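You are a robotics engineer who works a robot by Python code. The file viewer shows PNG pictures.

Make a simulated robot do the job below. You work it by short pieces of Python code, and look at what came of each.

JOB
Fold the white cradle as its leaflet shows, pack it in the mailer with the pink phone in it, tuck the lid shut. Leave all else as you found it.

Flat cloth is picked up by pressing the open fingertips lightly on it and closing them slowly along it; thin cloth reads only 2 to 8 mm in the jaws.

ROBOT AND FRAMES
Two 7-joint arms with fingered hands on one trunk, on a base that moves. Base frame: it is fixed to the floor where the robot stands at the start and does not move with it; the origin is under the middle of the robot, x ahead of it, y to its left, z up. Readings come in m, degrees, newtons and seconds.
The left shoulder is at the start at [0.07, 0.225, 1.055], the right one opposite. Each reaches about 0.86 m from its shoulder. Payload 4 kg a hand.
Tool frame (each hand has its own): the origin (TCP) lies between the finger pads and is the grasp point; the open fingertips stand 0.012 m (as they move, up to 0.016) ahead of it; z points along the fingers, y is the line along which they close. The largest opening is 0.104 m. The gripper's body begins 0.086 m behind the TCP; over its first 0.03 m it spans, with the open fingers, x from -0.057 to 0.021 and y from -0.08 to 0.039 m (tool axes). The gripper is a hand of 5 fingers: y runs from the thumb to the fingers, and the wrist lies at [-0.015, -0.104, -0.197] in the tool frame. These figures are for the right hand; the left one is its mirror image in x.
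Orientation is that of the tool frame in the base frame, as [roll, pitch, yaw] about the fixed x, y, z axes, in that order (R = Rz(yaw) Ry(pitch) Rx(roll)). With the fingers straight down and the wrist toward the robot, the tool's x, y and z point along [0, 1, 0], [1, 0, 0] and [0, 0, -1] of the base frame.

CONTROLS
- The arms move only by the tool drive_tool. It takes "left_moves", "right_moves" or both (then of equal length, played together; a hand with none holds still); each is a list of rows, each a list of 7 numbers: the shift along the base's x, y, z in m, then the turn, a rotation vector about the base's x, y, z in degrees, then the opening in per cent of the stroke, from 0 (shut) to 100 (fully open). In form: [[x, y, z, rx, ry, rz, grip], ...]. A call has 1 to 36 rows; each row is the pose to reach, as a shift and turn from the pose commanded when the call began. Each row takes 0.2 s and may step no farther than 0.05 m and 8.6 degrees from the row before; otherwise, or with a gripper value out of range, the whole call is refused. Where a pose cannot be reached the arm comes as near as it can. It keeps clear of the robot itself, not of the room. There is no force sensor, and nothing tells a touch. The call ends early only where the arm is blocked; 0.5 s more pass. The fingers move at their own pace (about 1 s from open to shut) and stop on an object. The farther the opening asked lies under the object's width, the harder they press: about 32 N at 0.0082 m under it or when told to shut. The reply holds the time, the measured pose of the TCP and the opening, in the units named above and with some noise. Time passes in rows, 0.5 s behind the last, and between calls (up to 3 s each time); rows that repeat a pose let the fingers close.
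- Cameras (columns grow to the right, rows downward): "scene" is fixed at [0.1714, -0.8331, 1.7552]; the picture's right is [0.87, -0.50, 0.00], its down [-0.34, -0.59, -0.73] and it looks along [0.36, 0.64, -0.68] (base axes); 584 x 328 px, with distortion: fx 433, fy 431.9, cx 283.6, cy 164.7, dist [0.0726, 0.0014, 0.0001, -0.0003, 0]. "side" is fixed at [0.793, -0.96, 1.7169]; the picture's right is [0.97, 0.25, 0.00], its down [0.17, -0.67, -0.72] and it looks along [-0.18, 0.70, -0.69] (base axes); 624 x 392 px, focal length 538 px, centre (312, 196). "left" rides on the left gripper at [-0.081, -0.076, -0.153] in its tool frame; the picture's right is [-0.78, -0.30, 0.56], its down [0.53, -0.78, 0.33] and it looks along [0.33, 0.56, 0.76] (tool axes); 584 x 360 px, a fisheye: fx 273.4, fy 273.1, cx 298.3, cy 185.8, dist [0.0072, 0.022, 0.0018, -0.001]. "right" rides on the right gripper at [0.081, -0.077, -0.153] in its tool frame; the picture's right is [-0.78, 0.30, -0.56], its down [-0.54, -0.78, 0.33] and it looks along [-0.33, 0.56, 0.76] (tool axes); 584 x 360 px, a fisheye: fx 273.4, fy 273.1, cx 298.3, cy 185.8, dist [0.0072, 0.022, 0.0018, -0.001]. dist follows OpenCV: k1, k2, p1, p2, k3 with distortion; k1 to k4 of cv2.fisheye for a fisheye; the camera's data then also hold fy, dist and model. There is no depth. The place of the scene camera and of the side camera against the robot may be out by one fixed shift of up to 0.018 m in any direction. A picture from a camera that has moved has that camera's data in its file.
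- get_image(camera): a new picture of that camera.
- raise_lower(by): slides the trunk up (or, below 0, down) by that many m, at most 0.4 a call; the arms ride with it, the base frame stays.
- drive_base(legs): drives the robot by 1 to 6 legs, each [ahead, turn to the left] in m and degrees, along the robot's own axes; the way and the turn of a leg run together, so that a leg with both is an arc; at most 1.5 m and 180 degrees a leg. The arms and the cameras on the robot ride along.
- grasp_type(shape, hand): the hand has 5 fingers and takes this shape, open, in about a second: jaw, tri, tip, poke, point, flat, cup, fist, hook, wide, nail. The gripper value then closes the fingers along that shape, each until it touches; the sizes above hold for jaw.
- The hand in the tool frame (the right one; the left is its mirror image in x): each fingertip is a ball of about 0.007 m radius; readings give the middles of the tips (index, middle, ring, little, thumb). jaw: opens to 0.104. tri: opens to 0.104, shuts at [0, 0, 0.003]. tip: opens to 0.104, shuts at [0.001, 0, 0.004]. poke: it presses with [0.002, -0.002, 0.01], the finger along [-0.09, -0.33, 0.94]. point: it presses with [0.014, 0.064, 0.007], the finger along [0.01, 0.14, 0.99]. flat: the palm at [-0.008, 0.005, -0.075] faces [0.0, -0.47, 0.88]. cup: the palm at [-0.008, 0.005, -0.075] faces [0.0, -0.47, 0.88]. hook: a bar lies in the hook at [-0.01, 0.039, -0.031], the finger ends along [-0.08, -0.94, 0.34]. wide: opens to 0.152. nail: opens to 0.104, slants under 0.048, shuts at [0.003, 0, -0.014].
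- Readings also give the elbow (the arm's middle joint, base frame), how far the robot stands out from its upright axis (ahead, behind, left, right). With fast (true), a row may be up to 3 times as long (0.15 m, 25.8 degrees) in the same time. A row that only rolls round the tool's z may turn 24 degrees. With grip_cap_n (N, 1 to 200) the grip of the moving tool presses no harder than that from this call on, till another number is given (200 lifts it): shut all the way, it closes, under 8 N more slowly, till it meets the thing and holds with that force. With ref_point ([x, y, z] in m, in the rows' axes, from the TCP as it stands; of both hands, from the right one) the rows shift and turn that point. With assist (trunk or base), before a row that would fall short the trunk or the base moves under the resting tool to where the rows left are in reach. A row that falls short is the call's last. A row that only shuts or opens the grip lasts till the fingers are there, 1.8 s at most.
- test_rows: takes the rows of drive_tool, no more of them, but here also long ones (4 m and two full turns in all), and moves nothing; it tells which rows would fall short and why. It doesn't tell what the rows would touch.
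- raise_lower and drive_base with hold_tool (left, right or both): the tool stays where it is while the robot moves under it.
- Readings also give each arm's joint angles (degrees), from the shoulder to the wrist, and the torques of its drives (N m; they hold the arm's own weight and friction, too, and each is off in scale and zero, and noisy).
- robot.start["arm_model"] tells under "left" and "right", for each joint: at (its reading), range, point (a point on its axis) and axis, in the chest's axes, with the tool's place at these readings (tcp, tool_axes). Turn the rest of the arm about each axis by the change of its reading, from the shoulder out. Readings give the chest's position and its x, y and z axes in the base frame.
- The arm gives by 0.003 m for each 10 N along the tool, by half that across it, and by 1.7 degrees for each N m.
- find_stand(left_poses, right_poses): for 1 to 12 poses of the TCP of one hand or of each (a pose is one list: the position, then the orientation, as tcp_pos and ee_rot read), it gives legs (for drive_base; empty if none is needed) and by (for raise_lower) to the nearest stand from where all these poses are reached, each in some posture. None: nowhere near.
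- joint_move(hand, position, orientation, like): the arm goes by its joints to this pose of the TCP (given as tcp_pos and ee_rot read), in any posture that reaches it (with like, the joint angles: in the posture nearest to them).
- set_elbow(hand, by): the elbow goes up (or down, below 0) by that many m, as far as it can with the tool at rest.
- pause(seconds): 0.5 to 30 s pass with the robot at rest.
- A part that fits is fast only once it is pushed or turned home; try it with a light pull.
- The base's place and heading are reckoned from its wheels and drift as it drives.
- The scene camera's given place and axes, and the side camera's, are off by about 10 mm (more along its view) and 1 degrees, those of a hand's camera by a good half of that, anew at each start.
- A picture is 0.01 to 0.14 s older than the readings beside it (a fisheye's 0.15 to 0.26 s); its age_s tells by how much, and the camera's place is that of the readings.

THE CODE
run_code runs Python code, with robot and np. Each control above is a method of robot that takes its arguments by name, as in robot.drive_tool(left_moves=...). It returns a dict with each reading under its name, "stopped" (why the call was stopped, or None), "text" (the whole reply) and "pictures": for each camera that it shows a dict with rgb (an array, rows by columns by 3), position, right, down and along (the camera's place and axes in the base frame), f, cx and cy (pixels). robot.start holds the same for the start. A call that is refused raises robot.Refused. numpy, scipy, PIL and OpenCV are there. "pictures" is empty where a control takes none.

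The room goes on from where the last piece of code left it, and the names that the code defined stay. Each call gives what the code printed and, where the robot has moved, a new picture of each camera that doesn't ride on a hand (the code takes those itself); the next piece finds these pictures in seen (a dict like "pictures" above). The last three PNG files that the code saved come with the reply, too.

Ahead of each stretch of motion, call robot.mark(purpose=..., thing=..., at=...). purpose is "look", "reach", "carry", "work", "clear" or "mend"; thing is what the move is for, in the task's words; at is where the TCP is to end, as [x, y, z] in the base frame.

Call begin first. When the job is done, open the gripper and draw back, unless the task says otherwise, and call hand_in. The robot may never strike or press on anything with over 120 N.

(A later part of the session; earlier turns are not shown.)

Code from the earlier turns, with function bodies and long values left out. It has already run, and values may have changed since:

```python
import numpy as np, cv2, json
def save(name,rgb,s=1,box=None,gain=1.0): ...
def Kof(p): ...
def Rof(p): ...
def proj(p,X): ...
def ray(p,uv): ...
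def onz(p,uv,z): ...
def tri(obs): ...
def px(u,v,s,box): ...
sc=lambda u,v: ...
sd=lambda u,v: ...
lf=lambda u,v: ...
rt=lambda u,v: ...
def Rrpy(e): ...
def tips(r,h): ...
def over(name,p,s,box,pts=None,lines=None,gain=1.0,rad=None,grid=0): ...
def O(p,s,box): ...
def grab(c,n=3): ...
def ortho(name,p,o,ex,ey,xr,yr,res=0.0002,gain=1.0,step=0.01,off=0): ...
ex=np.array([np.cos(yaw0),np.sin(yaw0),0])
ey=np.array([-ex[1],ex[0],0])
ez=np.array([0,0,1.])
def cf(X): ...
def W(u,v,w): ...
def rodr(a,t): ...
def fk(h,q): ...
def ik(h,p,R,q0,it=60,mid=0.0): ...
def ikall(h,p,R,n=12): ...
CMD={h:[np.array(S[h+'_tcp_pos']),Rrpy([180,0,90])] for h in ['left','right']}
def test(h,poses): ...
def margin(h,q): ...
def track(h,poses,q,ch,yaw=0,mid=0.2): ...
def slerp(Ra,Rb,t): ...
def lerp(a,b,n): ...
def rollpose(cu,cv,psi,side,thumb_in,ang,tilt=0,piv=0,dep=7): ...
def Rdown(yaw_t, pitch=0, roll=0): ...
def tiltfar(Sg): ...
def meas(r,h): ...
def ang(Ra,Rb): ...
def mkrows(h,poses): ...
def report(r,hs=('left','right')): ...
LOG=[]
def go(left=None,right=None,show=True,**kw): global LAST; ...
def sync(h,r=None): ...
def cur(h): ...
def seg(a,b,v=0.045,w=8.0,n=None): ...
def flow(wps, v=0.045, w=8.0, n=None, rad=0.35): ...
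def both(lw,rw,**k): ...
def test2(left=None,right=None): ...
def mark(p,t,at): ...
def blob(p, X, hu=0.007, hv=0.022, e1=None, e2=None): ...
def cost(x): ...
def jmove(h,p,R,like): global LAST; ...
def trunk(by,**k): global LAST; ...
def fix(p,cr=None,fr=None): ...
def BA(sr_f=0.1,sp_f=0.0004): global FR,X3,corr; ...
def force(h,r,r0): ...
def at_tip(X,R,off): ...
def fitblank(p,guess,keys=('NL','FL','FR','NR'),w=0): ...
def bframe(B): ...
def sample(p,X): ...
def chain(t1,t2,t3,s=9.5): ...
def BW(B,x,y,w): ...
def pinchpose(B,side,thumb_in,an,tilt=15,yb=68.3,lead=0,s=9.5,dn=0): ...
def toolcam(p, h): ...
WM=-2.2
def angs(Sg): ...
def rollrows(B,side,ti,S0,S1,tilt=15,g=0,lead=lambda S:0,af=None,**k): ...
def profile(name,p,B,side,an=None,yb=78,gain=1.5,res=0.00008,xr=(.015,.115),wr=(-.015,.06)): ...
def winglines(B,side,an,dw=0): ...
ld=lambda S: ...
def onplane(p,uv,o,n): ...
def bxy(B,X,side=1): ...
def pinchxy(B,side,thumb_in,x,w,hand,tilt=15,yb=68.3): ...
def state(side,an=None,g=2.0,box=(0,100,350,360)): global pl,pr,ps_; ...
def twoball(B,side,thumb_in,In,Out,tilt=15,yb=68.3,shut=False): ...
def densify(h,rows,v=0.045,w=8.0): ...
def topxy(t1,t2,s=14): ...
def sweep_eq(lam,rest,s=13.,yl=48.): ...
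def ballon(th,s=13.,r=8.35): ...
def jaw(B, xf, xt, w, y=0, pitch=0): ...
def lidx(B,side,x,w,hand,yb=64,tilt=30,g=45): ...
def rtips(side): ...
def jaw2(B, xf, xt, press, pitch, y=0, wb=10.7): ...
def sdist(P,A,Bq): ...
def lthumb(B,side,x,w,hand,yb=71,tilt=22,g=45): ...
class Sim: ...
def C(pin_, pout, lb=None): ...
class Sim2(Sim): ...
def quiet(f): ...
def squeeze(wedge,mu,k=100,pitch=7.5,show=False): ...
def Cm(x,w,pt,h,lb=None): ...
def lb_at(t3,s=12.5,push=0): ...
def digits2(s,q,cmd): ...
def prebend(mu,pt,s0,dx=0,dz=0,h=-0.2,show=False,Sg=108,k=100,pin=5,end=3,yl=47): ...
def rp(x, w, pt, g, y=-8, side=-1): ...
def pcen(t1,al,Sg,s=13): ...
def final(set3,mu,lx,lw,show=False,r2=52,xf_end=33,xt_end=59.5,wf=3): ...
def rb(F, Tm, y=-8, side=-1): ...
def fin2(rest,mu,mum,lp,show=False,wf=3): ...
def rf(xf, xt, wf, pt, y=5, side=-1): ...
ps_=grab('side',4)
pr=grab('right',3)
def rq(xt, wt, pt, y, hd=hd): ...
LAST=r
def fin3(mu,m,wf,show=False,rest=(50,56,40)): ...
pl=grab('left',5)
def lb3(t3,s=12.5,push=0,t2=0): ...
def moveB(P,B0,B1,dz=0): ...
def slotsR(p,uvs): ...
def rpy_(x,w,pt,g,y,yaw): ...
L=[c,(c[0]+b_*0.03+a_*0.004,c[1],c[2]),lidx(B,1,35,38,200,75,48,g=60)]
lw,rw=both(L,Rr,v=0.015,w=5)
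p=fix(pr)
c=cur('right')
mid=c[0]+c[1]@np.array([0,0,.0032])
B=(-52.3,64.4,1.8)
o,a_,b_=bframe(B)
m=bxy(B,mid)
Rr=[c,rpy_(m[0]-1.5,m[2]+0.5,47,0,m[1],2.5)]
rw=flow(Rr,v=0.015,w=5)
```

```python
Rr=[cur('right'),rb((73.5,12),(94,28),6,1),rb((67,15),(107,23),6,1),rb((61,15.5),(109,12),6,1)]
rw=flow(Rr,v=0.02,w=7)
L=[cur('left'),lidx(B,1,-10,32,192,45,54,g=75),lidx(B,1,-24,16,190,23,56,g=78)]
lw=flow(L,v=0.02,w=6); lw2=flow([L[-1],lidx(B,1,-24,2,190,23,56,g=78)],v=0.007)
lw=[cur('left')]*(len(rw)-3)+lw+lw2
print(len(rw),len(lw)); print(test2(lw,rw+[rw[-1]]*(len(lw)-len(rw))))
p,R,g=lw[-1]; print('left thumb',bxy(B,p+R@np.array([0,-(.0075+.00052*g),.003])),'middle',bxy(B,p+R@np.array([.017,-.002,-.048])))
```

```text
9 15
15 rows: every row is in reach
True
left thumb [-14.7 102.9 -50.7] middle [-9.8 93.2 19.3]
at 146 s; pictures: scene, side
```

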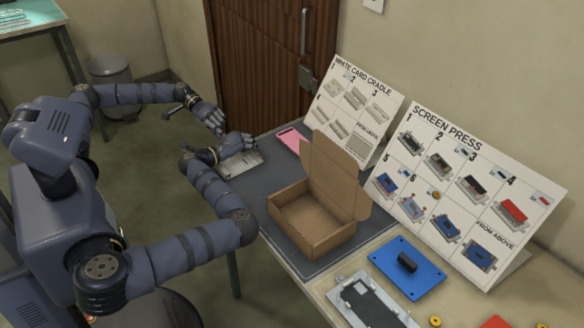

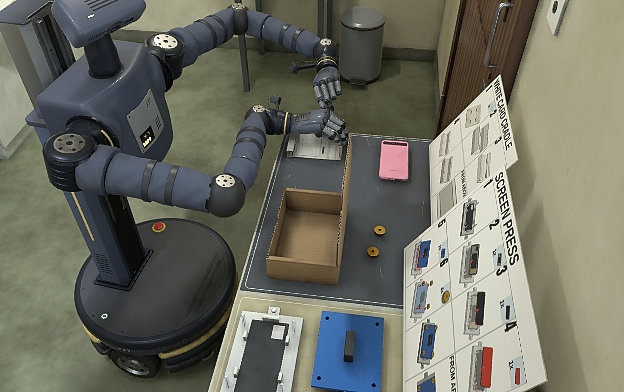

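```python
mark('reach','white cradle',lw[-1][0])
go(left=lw,right=rw)
R4=LAST
rtips(1); state(1,(0,3,50))
```

```text
NOTE ["left joints allow a turn about the tool's z of: [290.0, -40.0]", "right joints allow a turn about the tool's z of: [20.0, -90.0]"]
t 149.1 stopped None chest z 0.9571
left T [-74.3 128.8 -21.5] err [-0.2  0.4  2.5] rot err 0.7 gap 0.0833 q [74.0, 76.2, -83.5, 104.6, -23.1, 49.7, 84.6] tq [6.06, 3.16, 4.87, 0.51, 0.03, -0.01, -0.08]
    tips [[-76.2, 84.9, 3.1], [-73.1, 159.1, 16.2], [-58.8, 166.3, 24.5], [-49.0, 172.1, 30.1], [-70.0, 166.6, -51.1]]
right T [31.7 74.1 15. ] err [-1.   1.   0.3] rot err 0.4 gap 0.0333 q [94.8, -10.9, -83.9, 61.8, 61.9, -82.7, 64.9] tq [17.48, 2.02, 6.58, 0.94, -0.68, 0.31, -0.09]
    tips [[53.9, 81.5, 8.9], [54.6, 64.7, 9.0], [56.7, 48.1, 13.6], [60.1, 33.1, 25.0], [7.7, 72.7, 14.2]]
right tips [[106.6, 13.8, 11.1], [106.9, -3.0, 11.2], [108.4, -19.7, 15.8], [111.4, -34.8, 27.2], [60.2, 6.4, 16.4]] force [ 0.3 -0.  -1.3]
left index [-23.2  21.3   5.3] thumb [-14.4 102.7 -48.9] [0.0011, 0.0501, 0.0046] [0.0002, -0.0481, 0.0033]
at 149 s; pictures: scene, side, a.png, b.png, c.png
```

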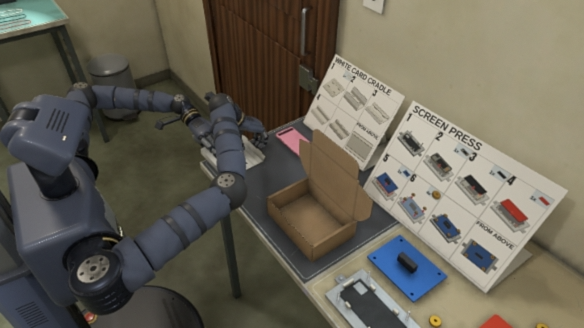

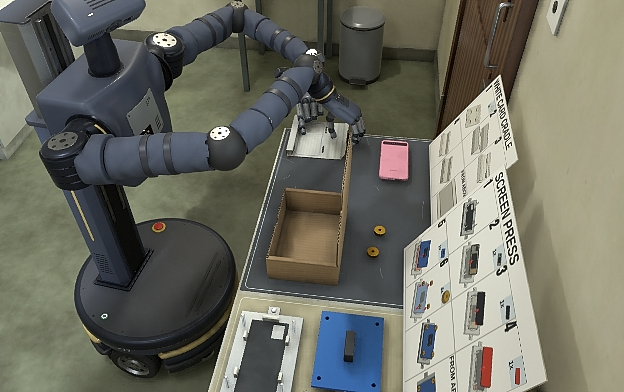

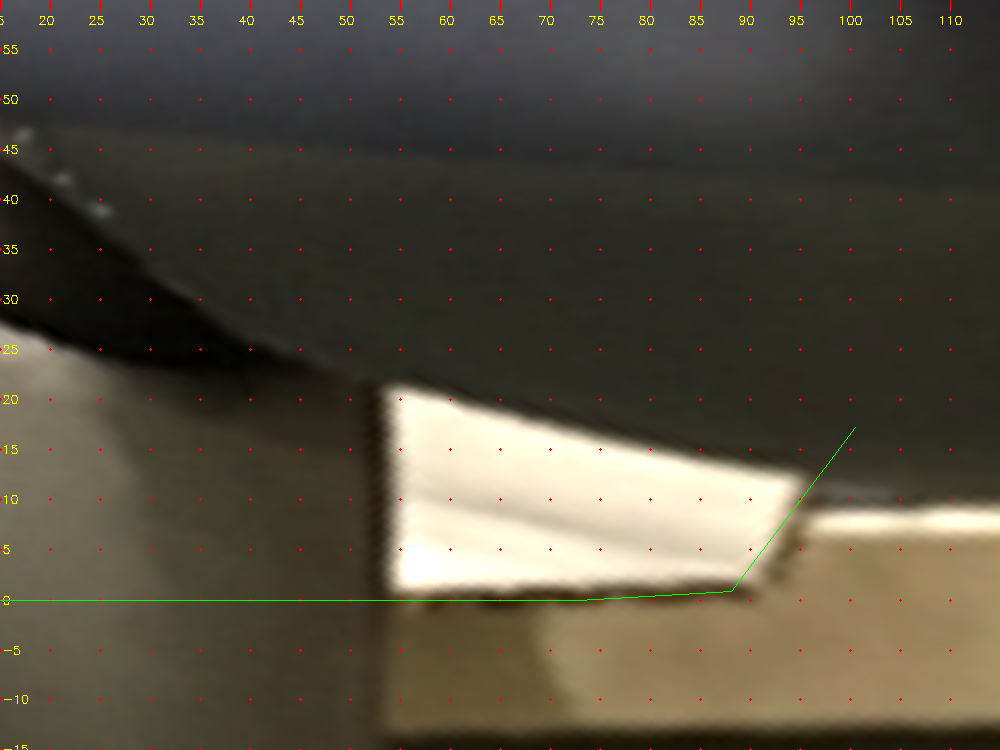

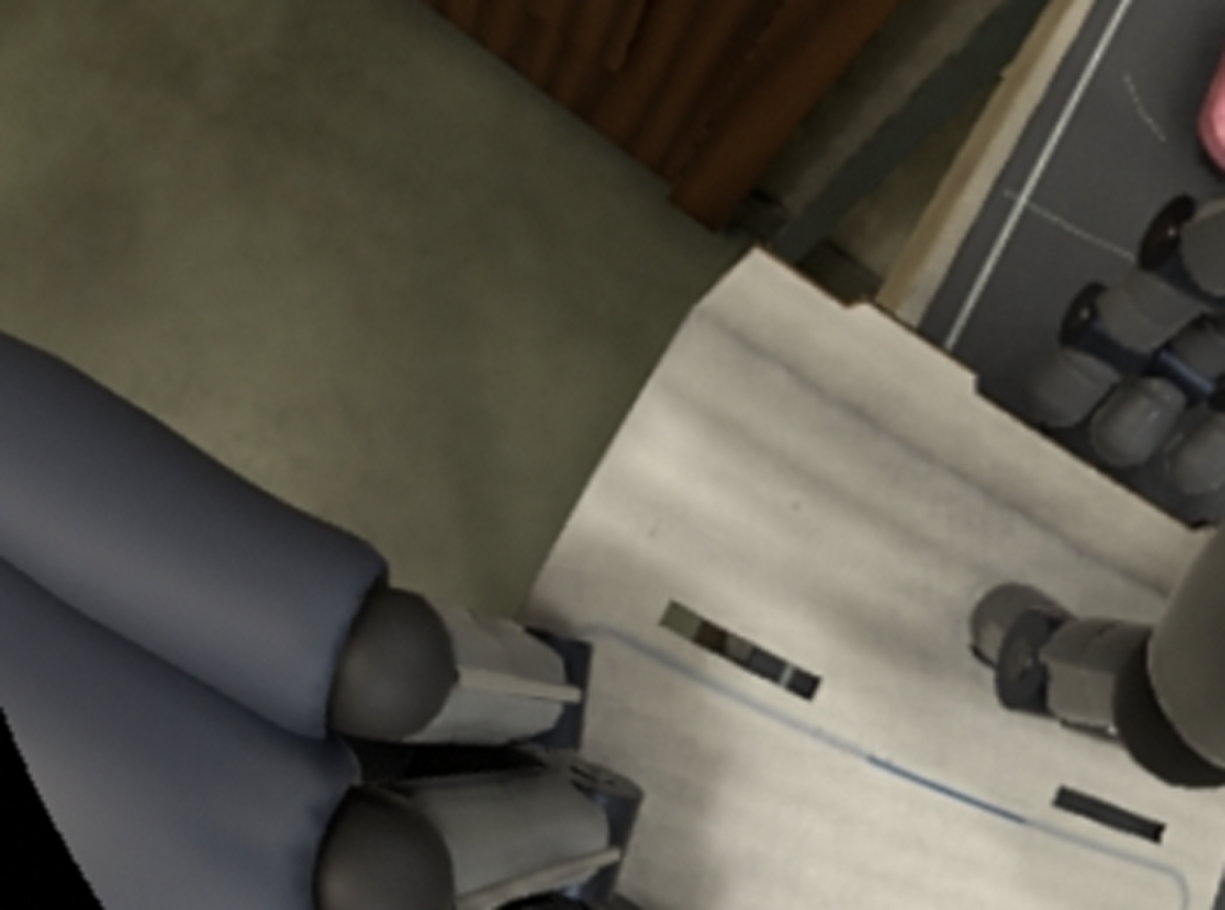

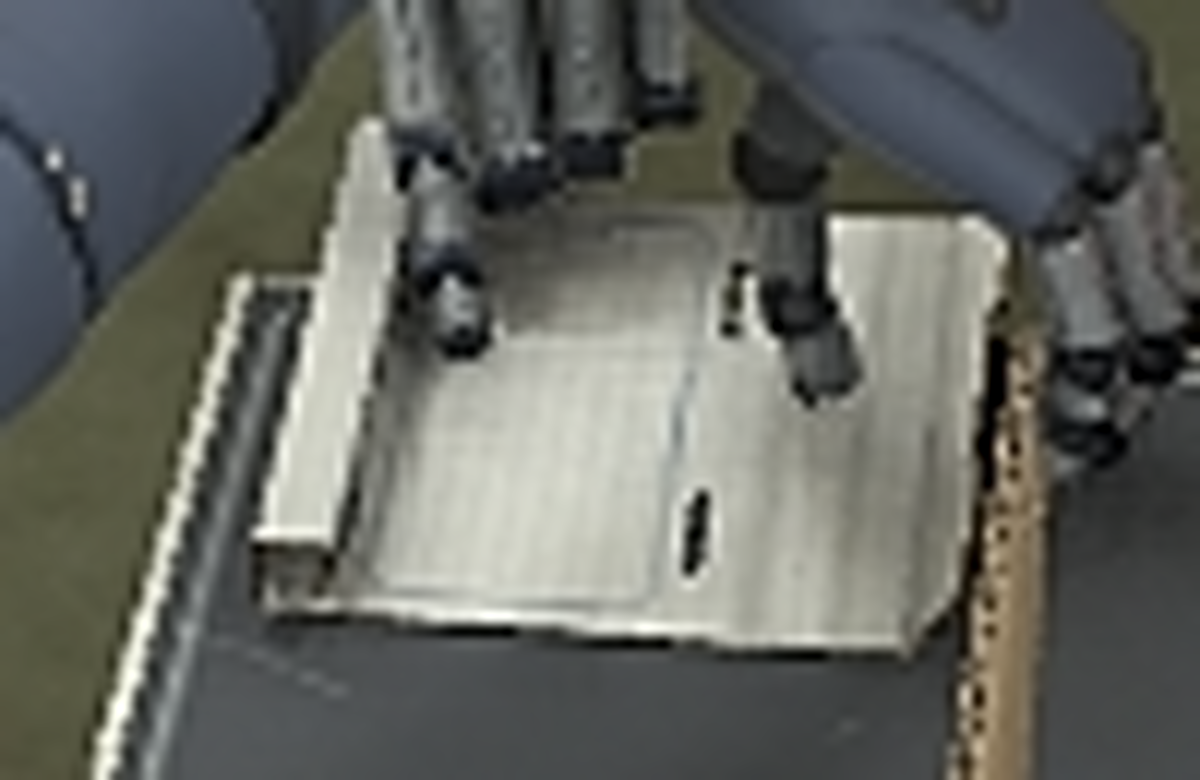

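```python
print(force('left',LAST,LOG[-3]))
save('a.png',pl['rgb'],2.5,None,1.5)
ortho('b.png',fix(pr),W(0,0,-0.9),ex,ey,(-.11,.07),(-.02,.16),res=0.00016,gain=1.2)
ortho('c.png',fix(ps_),W(0,0,-0.9),ex,ey,(-.12,.07),(-.03,.16),res=0.00016,gain=1.0)
```

```text
[ 1.2 -3.8 -8.7]
at 149 s; pictures: a.png, b.png, c.png
```

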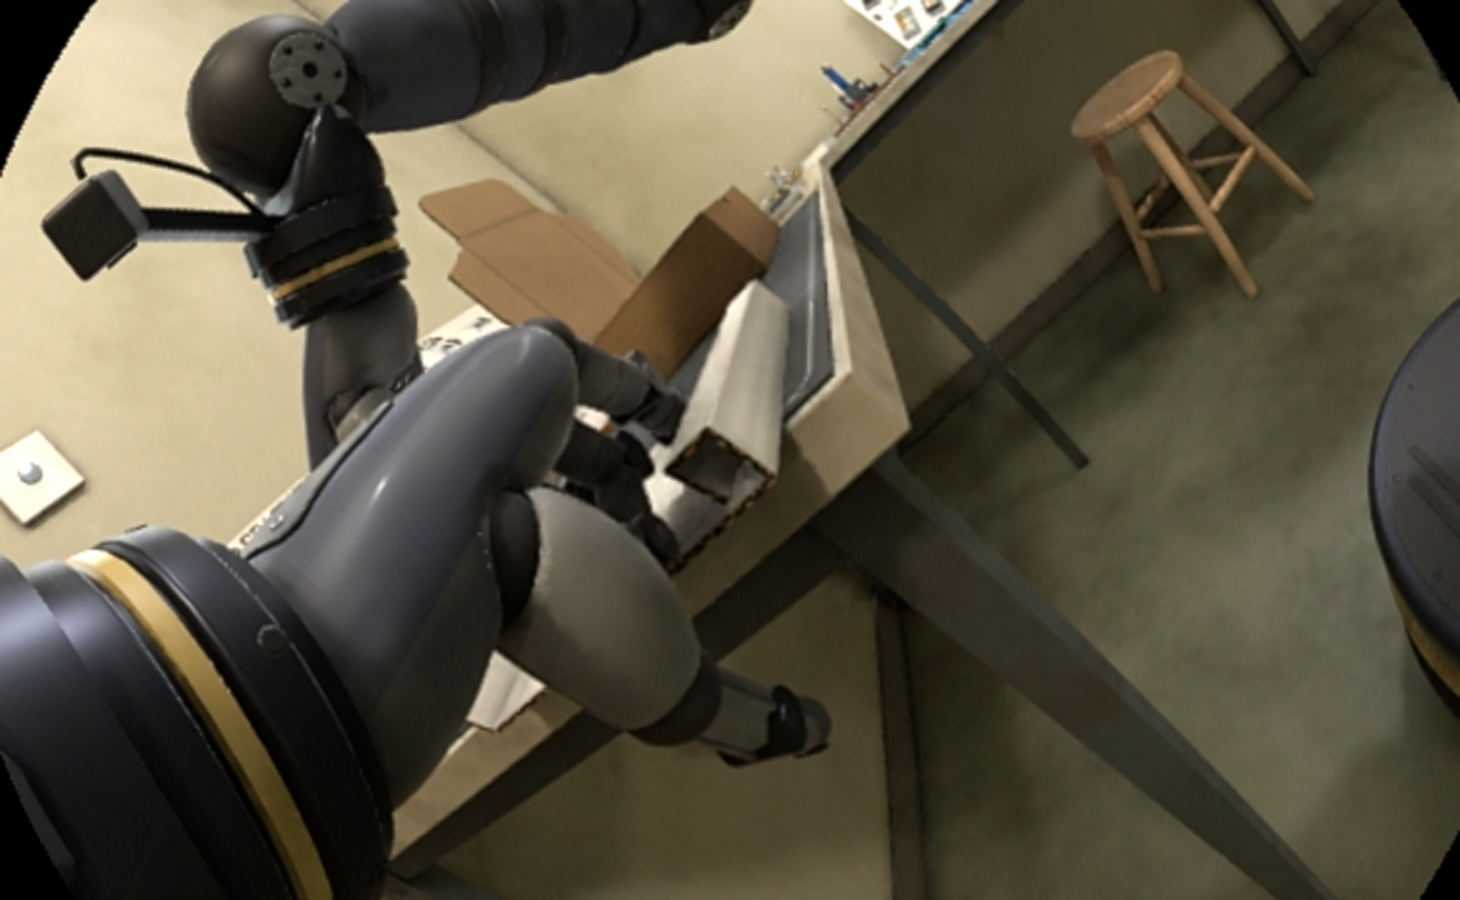

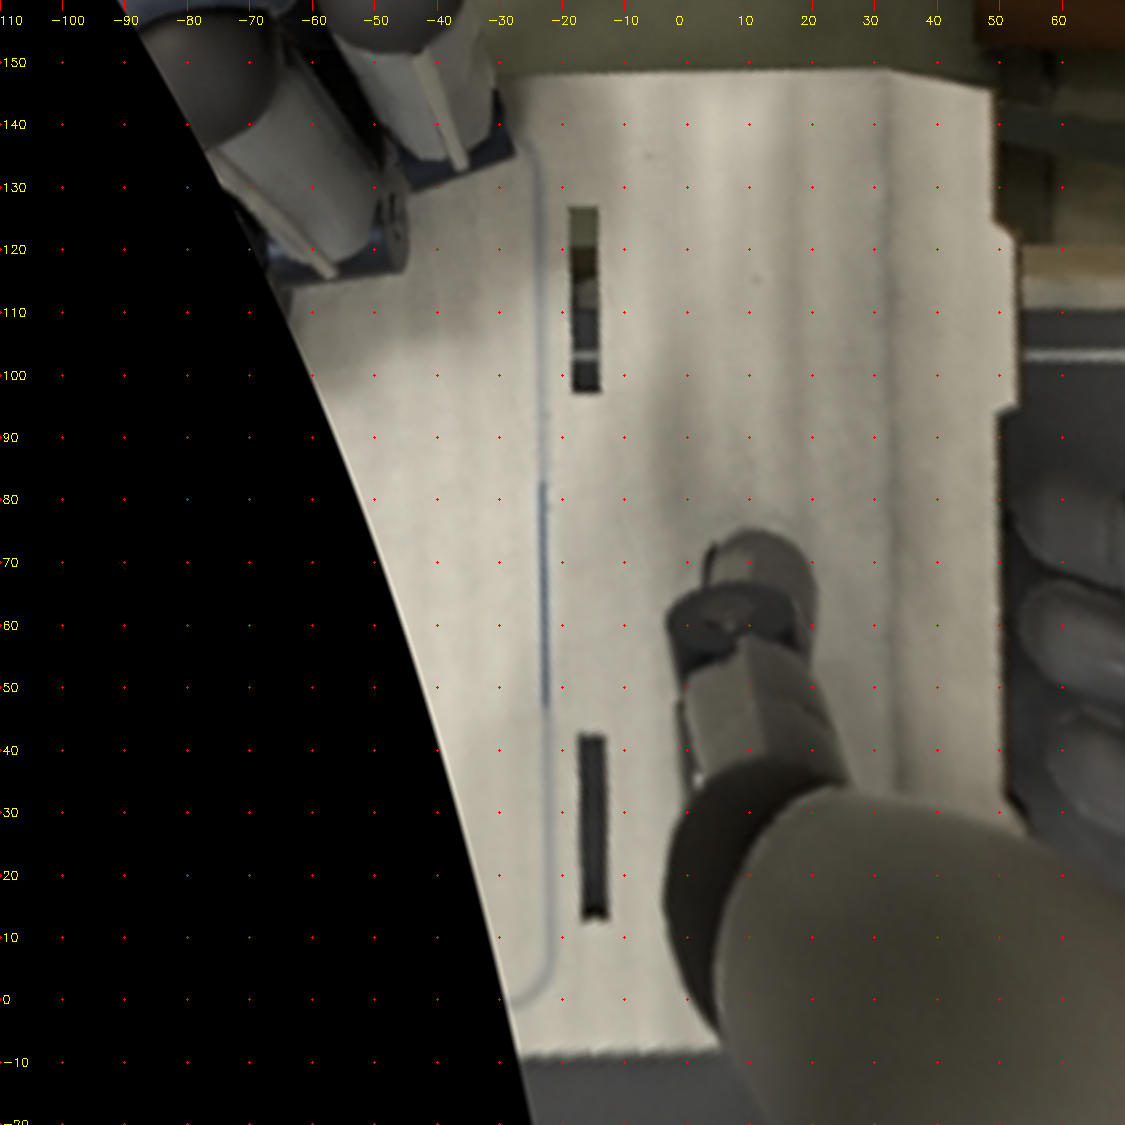

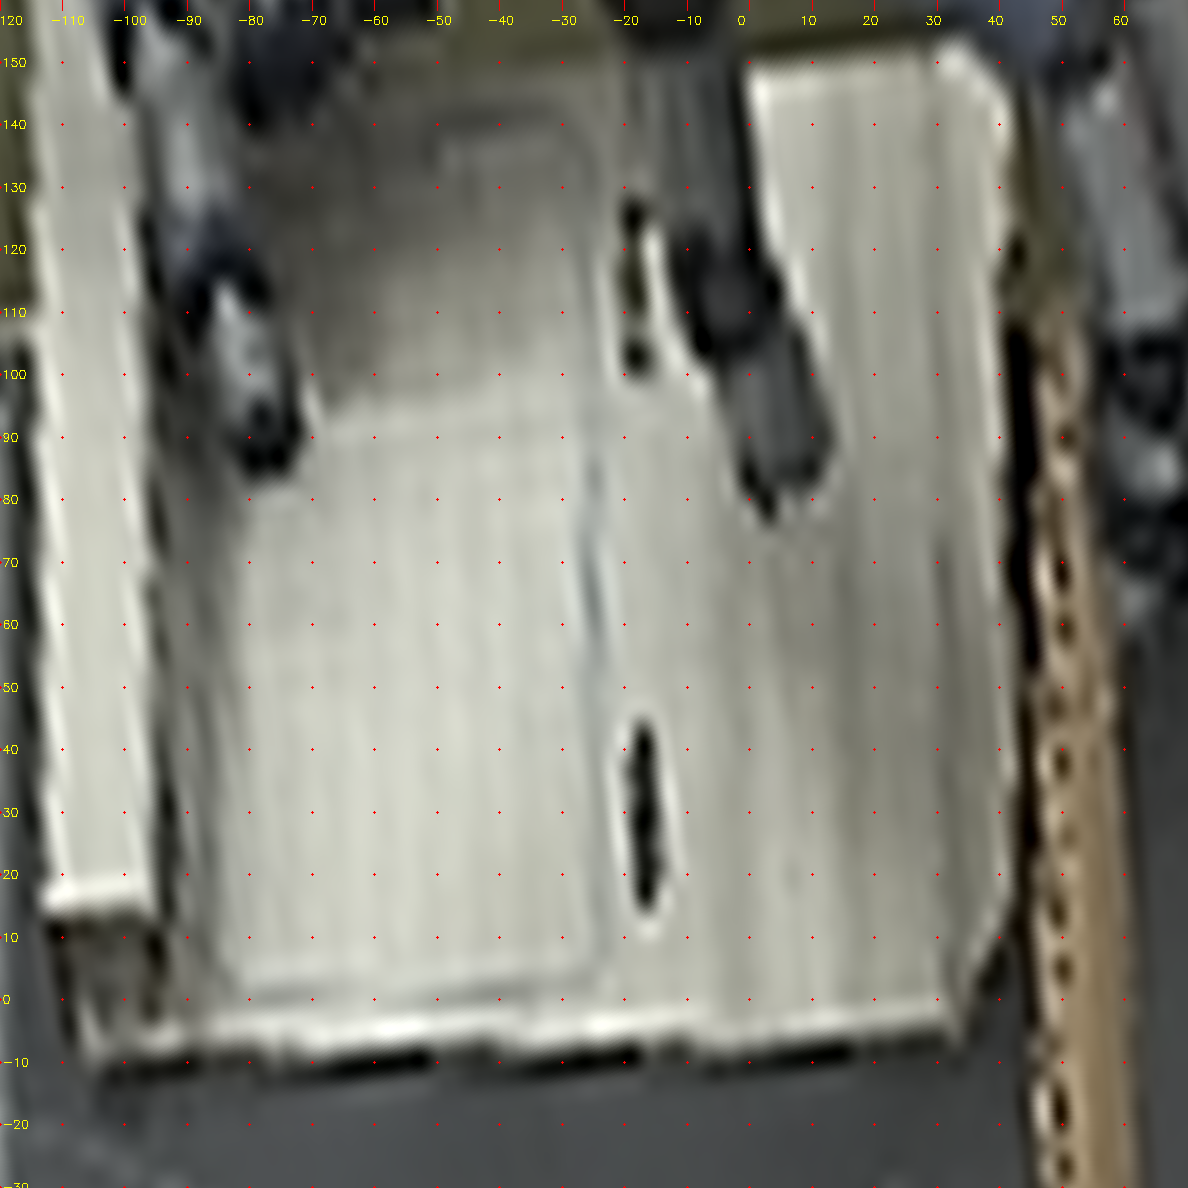

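```python
B=(-54.7,69.1,1.0); o,a_,b_=bframe(B)
c=cur('left'); ti=c[0]+c[1]@np.array([0,.0075+.00052*c[2],.0033]); xi=bxy(B,ti); print('left cmd',xi)
L=[c,lidx(B,1,xi[0],-3,190,xi[1],59,g=78)]
lw=flow(L,v=0.002,w=2)
c=cur('right'); g0=c[2]; d0=15+1.04*g0; print(bxy(B,c[0]),d0)
def rfix(xf,wf,pt,y=4,d=None):
    d=d or d0; t=np.radians(pt); return rb((xf-d*np.cos(t),wf-d*np.sin(t)),(xf,wf),y,1)
Rr=[c,rfix(100,11.5,-4),rfix(80,12,-4),rfix(63,14,-2)]
rw=[c]+flow(Rr,v=0.0045,w=3)
print(len(lw),len(rw)); print(test2(lw+[lw[-1]]*(len(rw)-len(lw)),rw))
mark('work','white cradle',Rr[-1][0])
go(left=lw,right=rw)
print('left force',force('left',LAST,LOG[-4]))
rtips(1); state(1,(88,10,50))
ortho('a.png',fix(pr),W(0,0,-0.9),ex,ey,(-.11,.07),(-.02,.16),res=0.0002,gain=1.2)
```

```text
left cmd [-22.   17.9   2. ]
[87.5  2.4 16.9] 48.12743500333256
3 13
13 rows: every row is in reach
True
NOTE ["left joints allow a turn about the tool's z of: [290.0, -40.0]", "right joints allow a turn about the tool's z of: [30.0, -110.0]"]
t 152.8 stopped None chest z 0.9539
left T [-76.  127.8 -17.6] err [-2.1 -1.8  9.2] rot err 1.5 gap 0.0814 q [75.9, 76.0, -83.8, 105.4, -26.5, 50.0, 88.3] tq [4.16, 4.74, 2.32, -2.13, -1.99, -0.75, -0.24]
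    tips [[-78.7, 85.1, 4.4], [-74.6, 156.6, 21.2], [-60.3, 163.4, 29.7], [-50.3, 168.9, 35.5], [-71.4, 166.7, -45.7]]
right T [-14.4  73.8  16.6] err [1.3 0.1 0.8] rot err 0.0 gap 0.0353 q [95.7, -7.1, -85.1, 76.3, 60.7, -86.8, 75.9] tq [16.52, 1.27, 7.21, 0.69, -0.8, 0.25, -0.1]
    tips [[9.9, 79.8, 12.0], [9.8, 63.3, 12.5], [10.2, 47.5, 15.9], [13.0, 32.3, 27.3], [-38.4, 72.8, 14.9]]
left force [  6.   -0.4 -17.5]
right tips [[64.8, 9.6, 14.2], [64.4, -6.9, 14.7], [64.5, -22.7, 18.1], [67.0, -37.9, 29.5], [16.4, 3.4, 17.1]] force [ 0.5 -0.  -1.3]
left index [-23.7  16.5   6.6] thumb [-15.   97.9 -43.5] [0.0005, 0.0479, 0.0041] [0.0002, -0.0481, 0.0033]
at 153 s; pictures: scene, side, b.png, c.png, a.png
```

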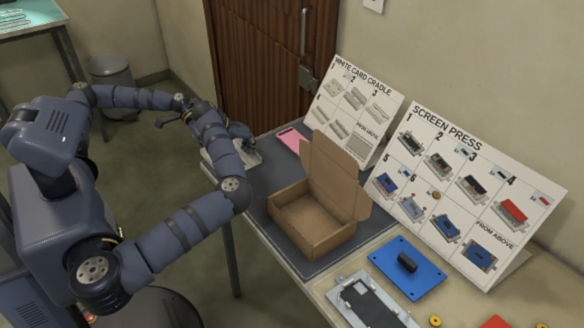

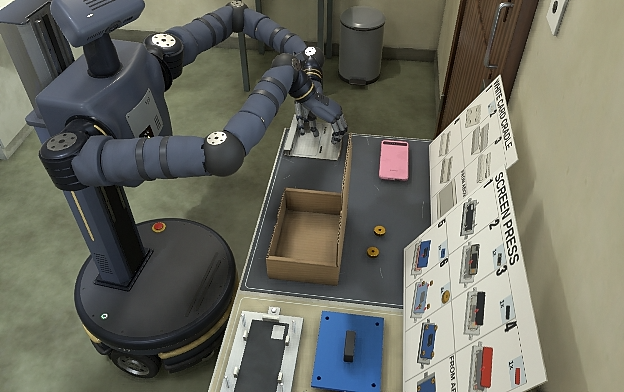

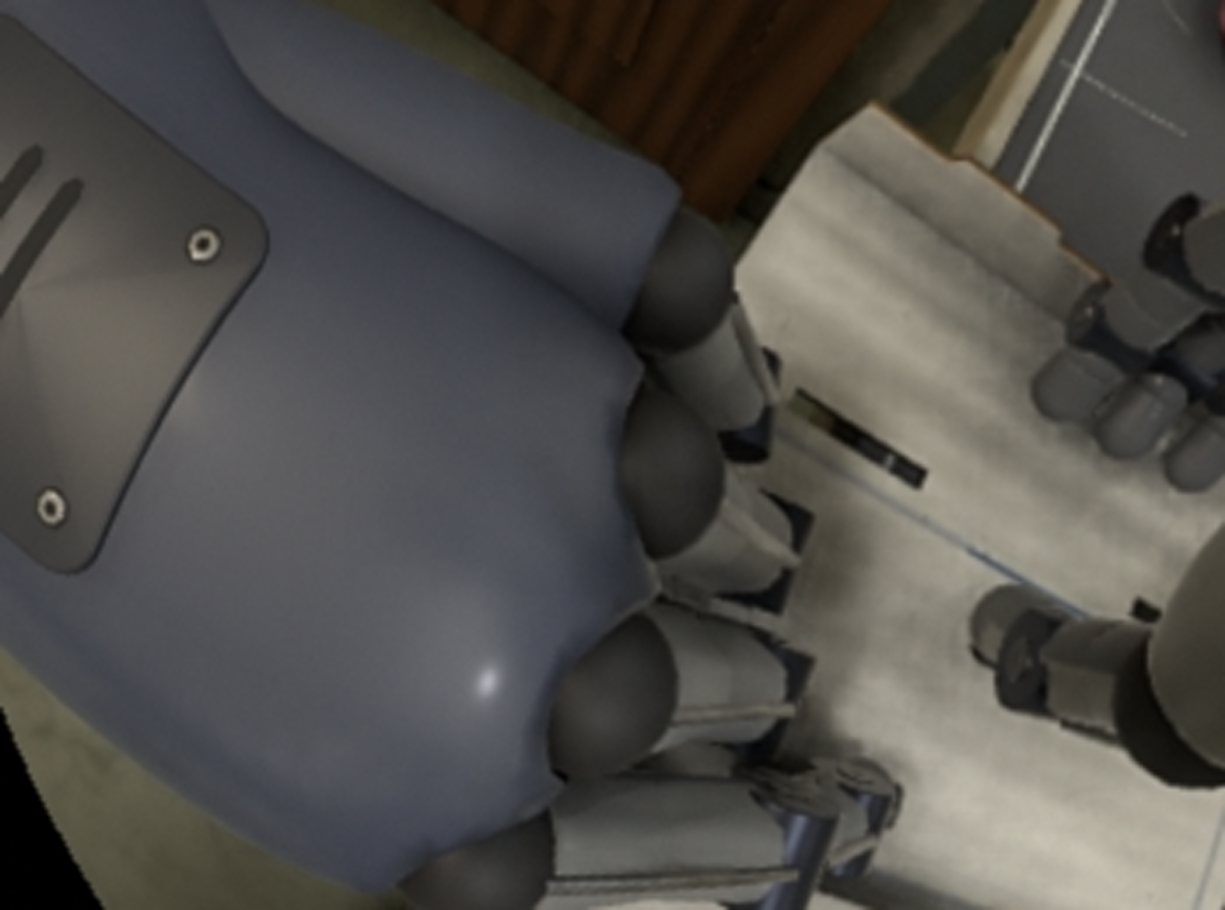

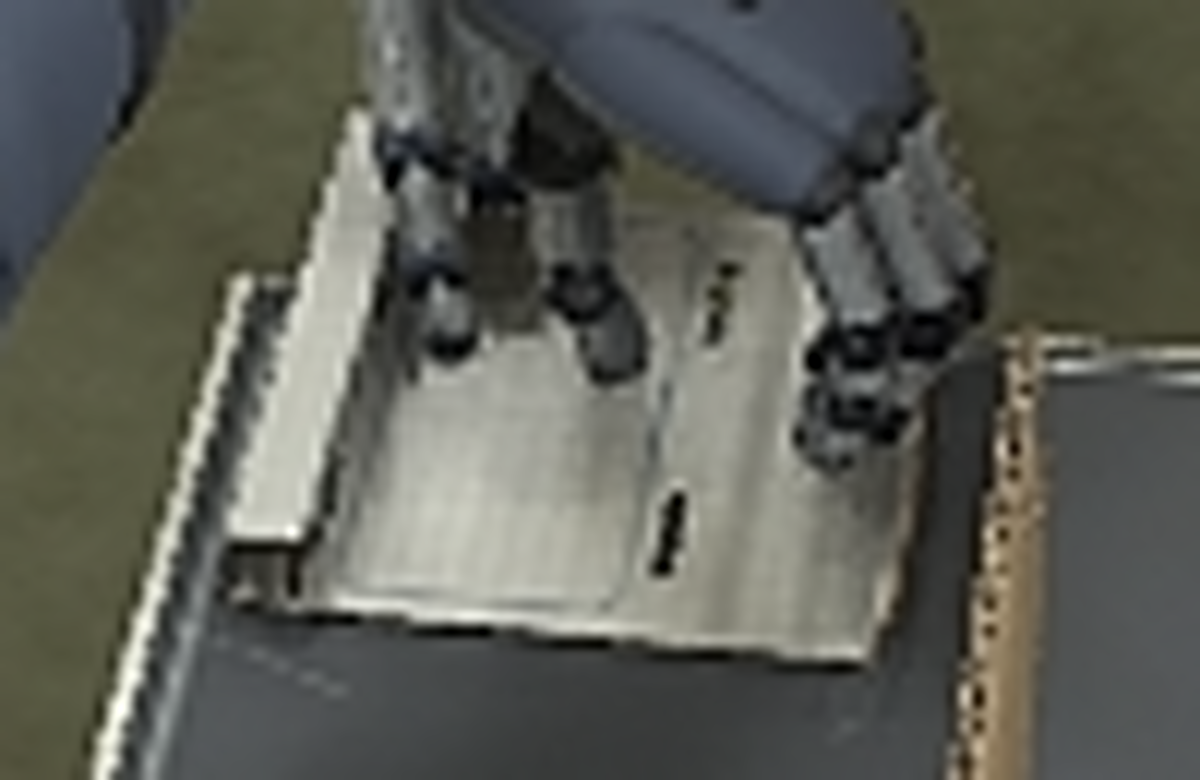

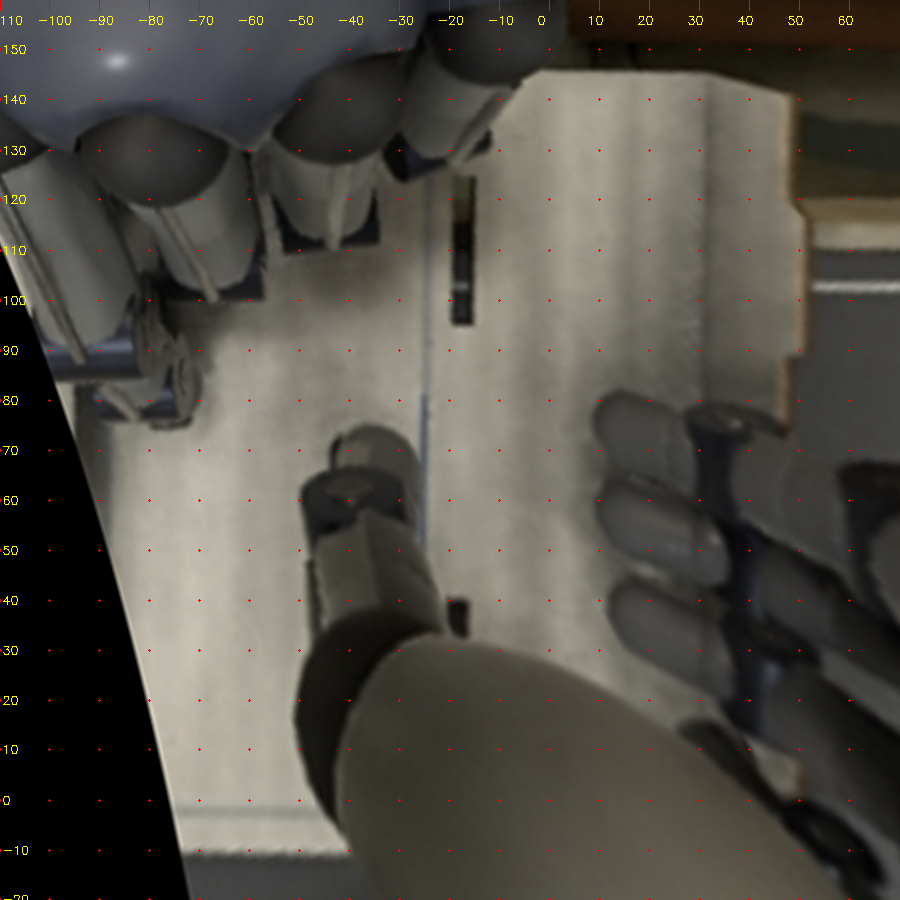

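```python
B=(-57.2,68.4,-0.4); o,a_,b_=bframe(B)
Rr=[cur('right'),rb((16,34),(67,33),5,1),rb((17,35),(108,34),7,1),rb((17,17),(112,19),8,1)]
rw=flow(Rr,v=0.012,w=5)+flow([Rr[-1],rb((17,1),(112,5),8,1)],v=0.007)
c=cur('left')
L=[c,(c[0]+ez*0.02+b_*0.018,c[1],c[2]),lidx(B,1,40,38,190,66,42,g=55),lthumb(B,1,80,-17,190,86,27,g=42),lthumb(B,1,80,-12,190,64,25,g=42)]
lw=flow(L,v=0.018,w=6)
n=max(len(lw),len(rw)); lw=flow(L,v=0.018,w=6,n=n); rw+= [rw[-1]]*(n-len(rw))
print(len(lw),len(rw)); print(test2(lw,rw))
for (p,R,g),(p2,R2,g2) in zip(lw,rw):
    print(bxy(B,p+R@np.array([0,(.0075+.00052*g),.003])),bxy(B,p+R@np.array([0,-(.0075+.00052*g),.003])),'dip',bxy(B,p+R@np.array([.017,.008,-.033])),'| R',bxy(B,p2+R2@np.array([0,(.0075+.00052*g2),.003])),round(g2))
```

```text
10 10
10 rows: every row is in reach
True
[-20.   24.1   3.8] [-13.4 106.7 -44.9] dip [-6.3 77.4 16.8] | R [65.9  5.9 19.9] 33
[-18.   35.5  16.2] [-11.3 116.9 -33. ] dip [-4.3 88.5 28.9] | R [68.5  5.3 30.6] 36
[-4.4 44.3 23.5] [  3.3 117.5 -27.8] dip [10.1 95.5 34.2] | R [85.5  5.9 33.6] 52
[11.8 52.4 29.4] [ 20.3 116.3 -23.5] dip [ 26.9 101.5  38.1] | R [105.2   6.9  32.9] 70
[28.  60.4 34.6] [ 37.1 115.1 -18.6] dip [ 43.8 107.4  41.7] | R [110.6   7.7  24.3] 76
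[42.8 64.4 37.4] [ 52.1 110.3 -15.9] dip [ 59.1 109.7  42.6] | R [112.    8.   19.2] 77
[55.4 63.  36.8] [ 64.7 100.  -16.3] dip [ 72.1 106.6  39.8] | R [112.    8.   16.9] 77
[67.4 60.  35.2] [ 76.6  88.9 -16.9] dip [ 84.5 102.2  36. ] | R [112.    8.   12.2] 77
[70.8 47.4 38. ] [ 80.  73. -14.] dip [88.2 89.1 37.5] | R [112.    8.    7.5] 77
[70.8 39.2 40.4] [ 80.  64. -12.] dip [88.2 80.8 39.3] | R [112.    8.    5.2] 77
at 153 s; pictures: scene, side
```

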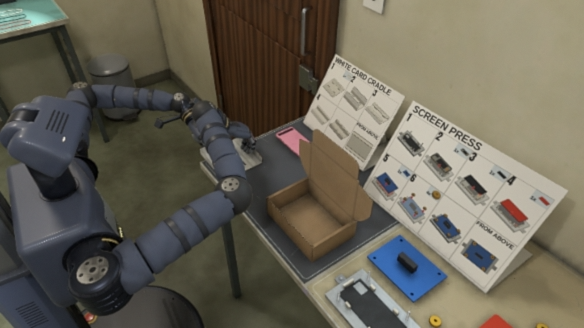

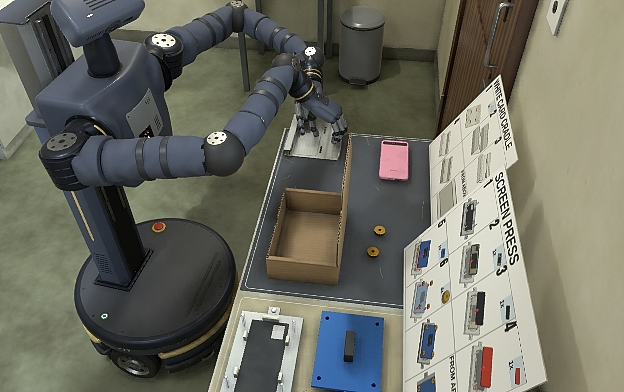

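```python
Rr=[cur('right'),rb((16,36),(64.5,35),5,1),rb((17,36),(108,35),7,1),rb((17,17),(112,19),8,1)]
rw=flow(Rr,v=0.011,w=5,rad=0.25)+flow([Rr[-1],rb((17,1),(112,5),8,1)],v=0.008)
n=len(rw); lw=flow(L,v=0.018,w=6,n=n); print(n,[ (bxy(B,p2+R2@np.array([0,(.0075+.00052*g2),.003])).tolist()) for p2,R2,g2 in rw])
mark('mend','white cradle',rw[-1][0])
go(left=lw,right=rw)
rtips(1); state(1,(0,3,70))
ortho('b.png',fix(pr),W(0,0,-0.9),ex,ey,(-.11,.07),(-.02,.16),res=0.0002,gain=1.2)
```

```text
10 [[65.2, 6.0, 19.3], [64.7, 5.3, 29.6], [73.4, 5.4, 35.1], [93.1, 6.3, 35.2], [108.2, 7.1, 32.8], [110.9, 7.7, 23.8], [112.0, 8.0, 19.2], [112.0, 8.0, 15.7], [112.0, 8.0, 8.7], [112.0, 8.0, 5.2]]
NOTE ["left joints allow a turn about the tool's z of: [260.0, -110.0]", "right joints allow a turn about the tool's z of: [30.0, -110.0]"]
t 155.4 stopped None chest z 0.9526
left T [ 17.5 122.5  13.3] err [-0.9  0.3  0.1] rot err 0.3 gap 0.0436 q [64.3, 55.0, -73.9, 67.8, 3.1, 77.0, 66.1] tq [13.93, 6.08, 6.67, 1.34, 1.27, 0.31, 0.05]
    tips [[13.4, 107.1, 37.6], [23.4, 167.0, 31.2], [40.3, 175.0, 34.4], [50.4, 181.6, 38.8], [22.6, 132.3, -14.4]]
right T [ 9.8 75.8 12.2] err [ 2.6 -0.1  8.2] rot err 1.1 gap 0.0784 q [96.8, -8.3, -87.9, 73.0, 58.9, -83.3, 77.1] tq [9.77, -1.01, 2.23, 1.62, 0.65, -0.45, -0.3]
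    tips [[57.4, 81.7, 9.2], [56.8, 64.6, 9.5], [57.1, 49.1, 13.6], [55.7, 33.1, 27.1], [-39.4, 75.4, 8.2]]
right tips [[114.5, 14.1, 11.4], [114.1, -3.0, 11.7], [114.5, -18.5, 15.8], [113.1, -34.5, 29.3], [17.8, 7.1, 10.4]] force [ -0.5  -0.4 -15.3]
left index [70.3 39.2 39.8] thumb [ 79.3  64.4 -12.2] [0.0003, 0.0288, 0.0034] [0.0001, -0.0297, 0.0031]
at 155 s; pictures: scene, side, a.png, c.png, b.png
```

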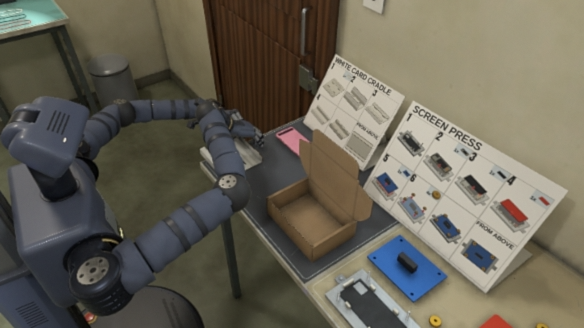

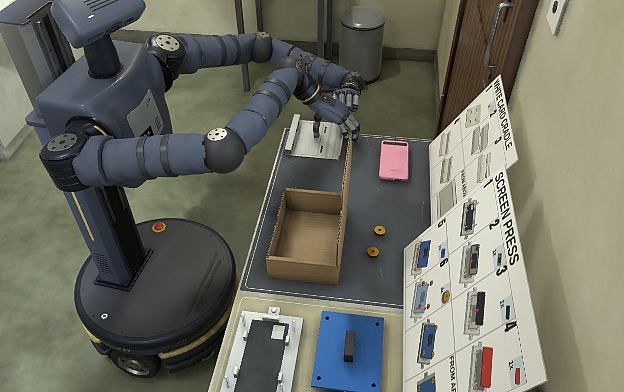

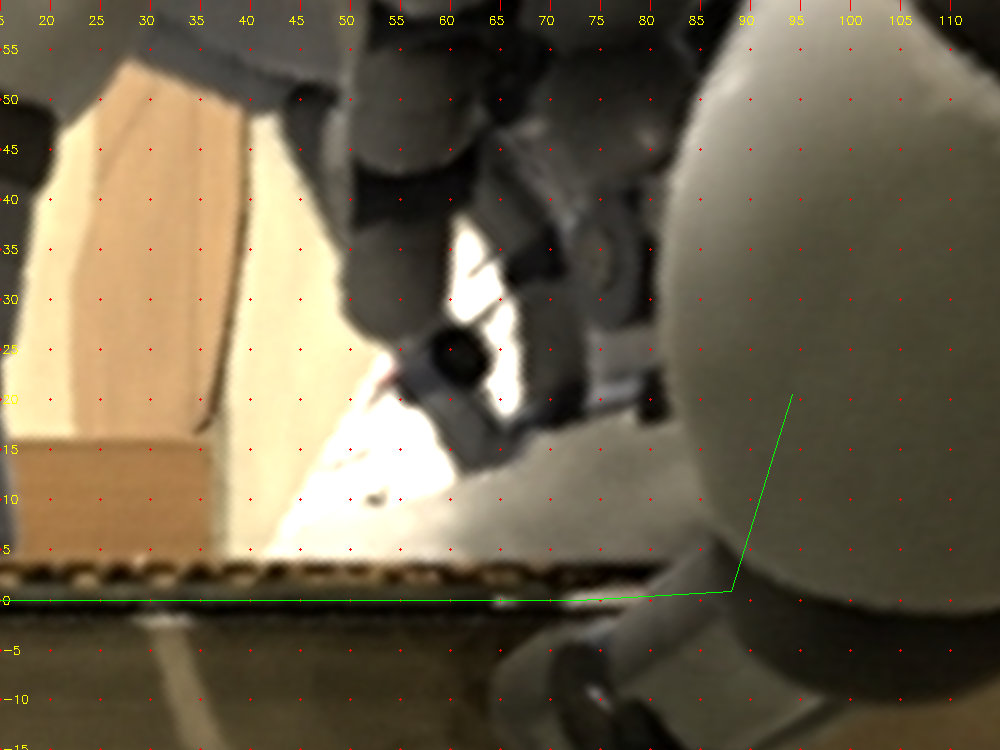

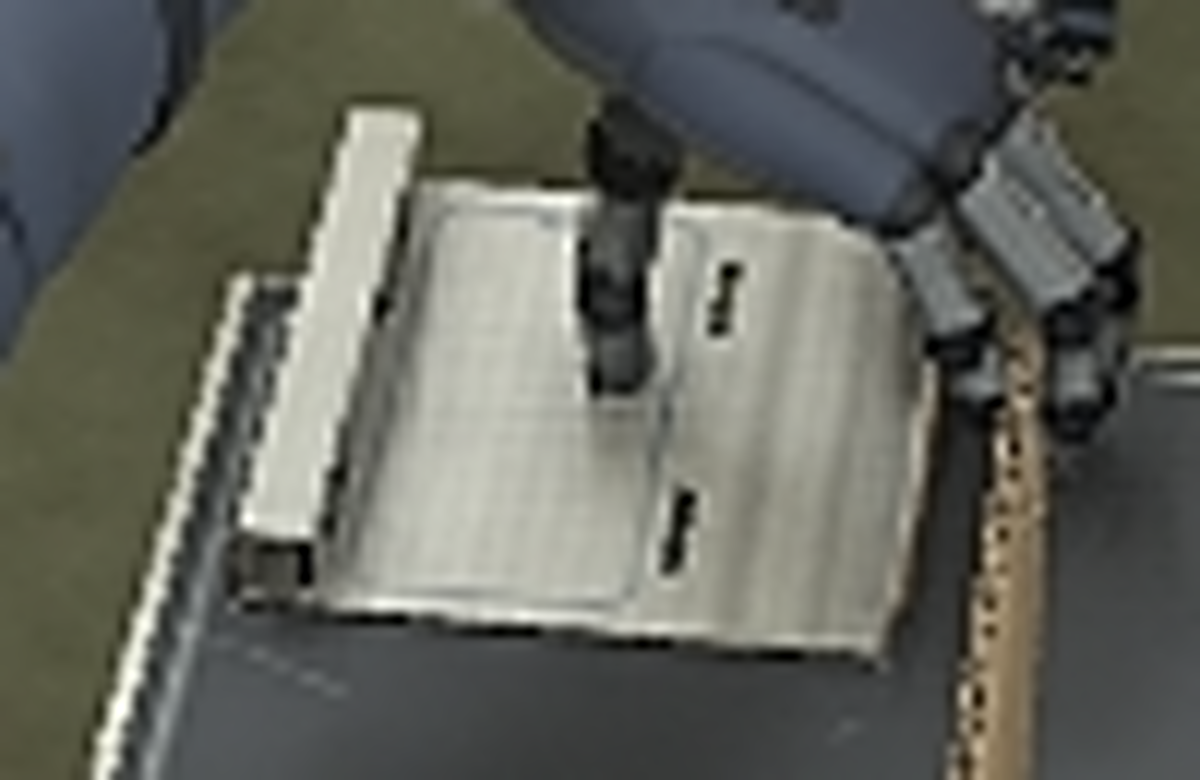

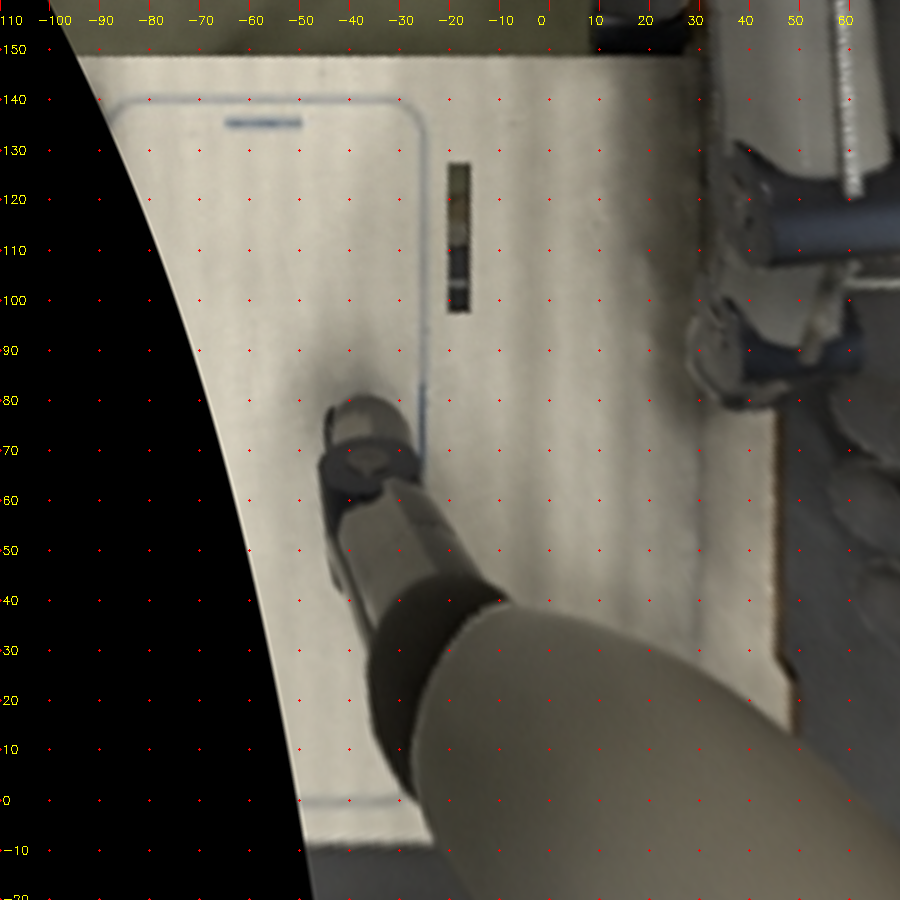

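```python
c=cur('right'); th=c[0]+c[1]@np.array([0,-(.0075+.00052*c[2]),.0032])
B=(-57.4,70.3,-0.3); o,a_,b_=bframe(B); t0=bxy(B,th); print('thumb cmd',t0)
def lb2(t1,t2,s=8.5,push=3):
    c=chain(t1,t2,0); t=np.radians(t1+t2); return c[1]+s*np.array([np.cos(t),np.sin(t)])+(8.35-push)*np.array([np.sin(t),-np.cos(t)])
L=[cur('left')]+[lthumb(B,1,*lb2(t1,t2,push=pu),h,64,25,g=42) for t1,t2,pu,h in [(0,0,1,191),(15,10,2,198),(35,14,3,210),(55,15,3,221),(78,16,3,233),(100,17,3,244)]]
lw=flow(L,v=0.0055,w=5); n=len(lw)
y0=t0[1]
r_a=rb((t0[0],-1.5),(112,4.5),y0,1); r_b=rb((t0[0],-1),(62.5,3),y0,1)
rw=flow([c,r_a],n=2)+[r_a]*(n-8)+flow([r_a,r_b],n=8)
print(n,len(rw)); print(test2(lw+[lw[-1]]*(len(rw)-n),rw))
for (p,R,g),(p2,R2,g2) in zip(lw+[lw[-1]]*(len(rw)-n),rw):
    print(bxy(B,p+R@np.array([0,(.0075+.00052*g),.003])),bxy(B,p+R@np.array([0,-(.0075+.00052*g),.003])),'dip',bxy(B,p+R@np.array([.017,.008,-.033])),'| R',bxy(B,p2+R2@np.array([0,(.0075+.00052*g2),.003])),round(g2))
```

```text
thumb cmd [17.2  6.1  1. ]
14 16
16 rows: every row is in reach
True
[71.1 38.2 42.7] [80.8 63.  -9.6] dip [88.6 79.9 41.8] | R [112.1   6.    4.9] 77
[69.6 39.2 47.4] [81.7 64.  -4.4] dip [87.1 80.8 47.2] | R [112.    6.1   4.7] 77
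[66.7 39.2 52. ] [82.3 64.   1.1] dip [84.2 80.8 53. ] | R [112.    6.1   4.7] 77
[62.1 39.2 55.2] [81.6 64.   5.8] dip [79.4 80.8 57.6] | R [112.    6.1   4.7] 77
[56.6 39.2 57.8] [80.2 64.  10.1] dip [73.7 80.8 61.6] | R [112.    6.1   4.7] 77
[50.9 39.2 59.8] [78.4 64.  14.2] dip [67.6 80.8 65. ] | R [112.    6.1   4.7] 77
[44.7 39.2 60.8] [75.8 64.  17.6] dip [60.9 80.8 67.4] | R [112.    6.1   4.7] 77
[38.4 39.2 61.3] [72.9 64.  20.9] dip [54.  80.8 69.2] | R [112.    6.1   4.7] 77
[31.9 39.2 60.9] [69.5 64.  23.3] dip [46.8 80.8 70. ] | R [108.4   6.1   4.6] 74
[25.4 39.2 59.9] [65.8 64.  25.4] dip [39.5 80.8 70.2] | R [101.4   6.1   4.5] 67
[19.  39.2 58.4] [61.9 64.  27. ] dip [32.4 80.8 69.6] | R [94.3  6.1  4.3] 60
[12.9 39.2 55.9] [57.9 64.  27.6] dip [25.4 80.8 68.1] | R [87.2  6.1  4.1] 53
[ 6.9 39.2 53.1] [53.9 64.  28.1] dip [18.5 80.8 66.2] | R [80.2  6.1  3.9] 46
[ 4.  39.2 51.7] [51.8 64.  28.4] dip [15.1 80.8 65.2] | R [73.1  6.1  3.6] 40
[ 4.  39.2 51.7] [51.8 64.  28.4] dip [15.1 80.8 65.2] | R [66.   6.1  3.3] 33
[ 4.  39.2 51.7] [51.8 64.  28.4] dip [15.1 80.8 65.2] | R [62.5  6.1  3.2] 29
at 155 s; pictures: scene, side
```

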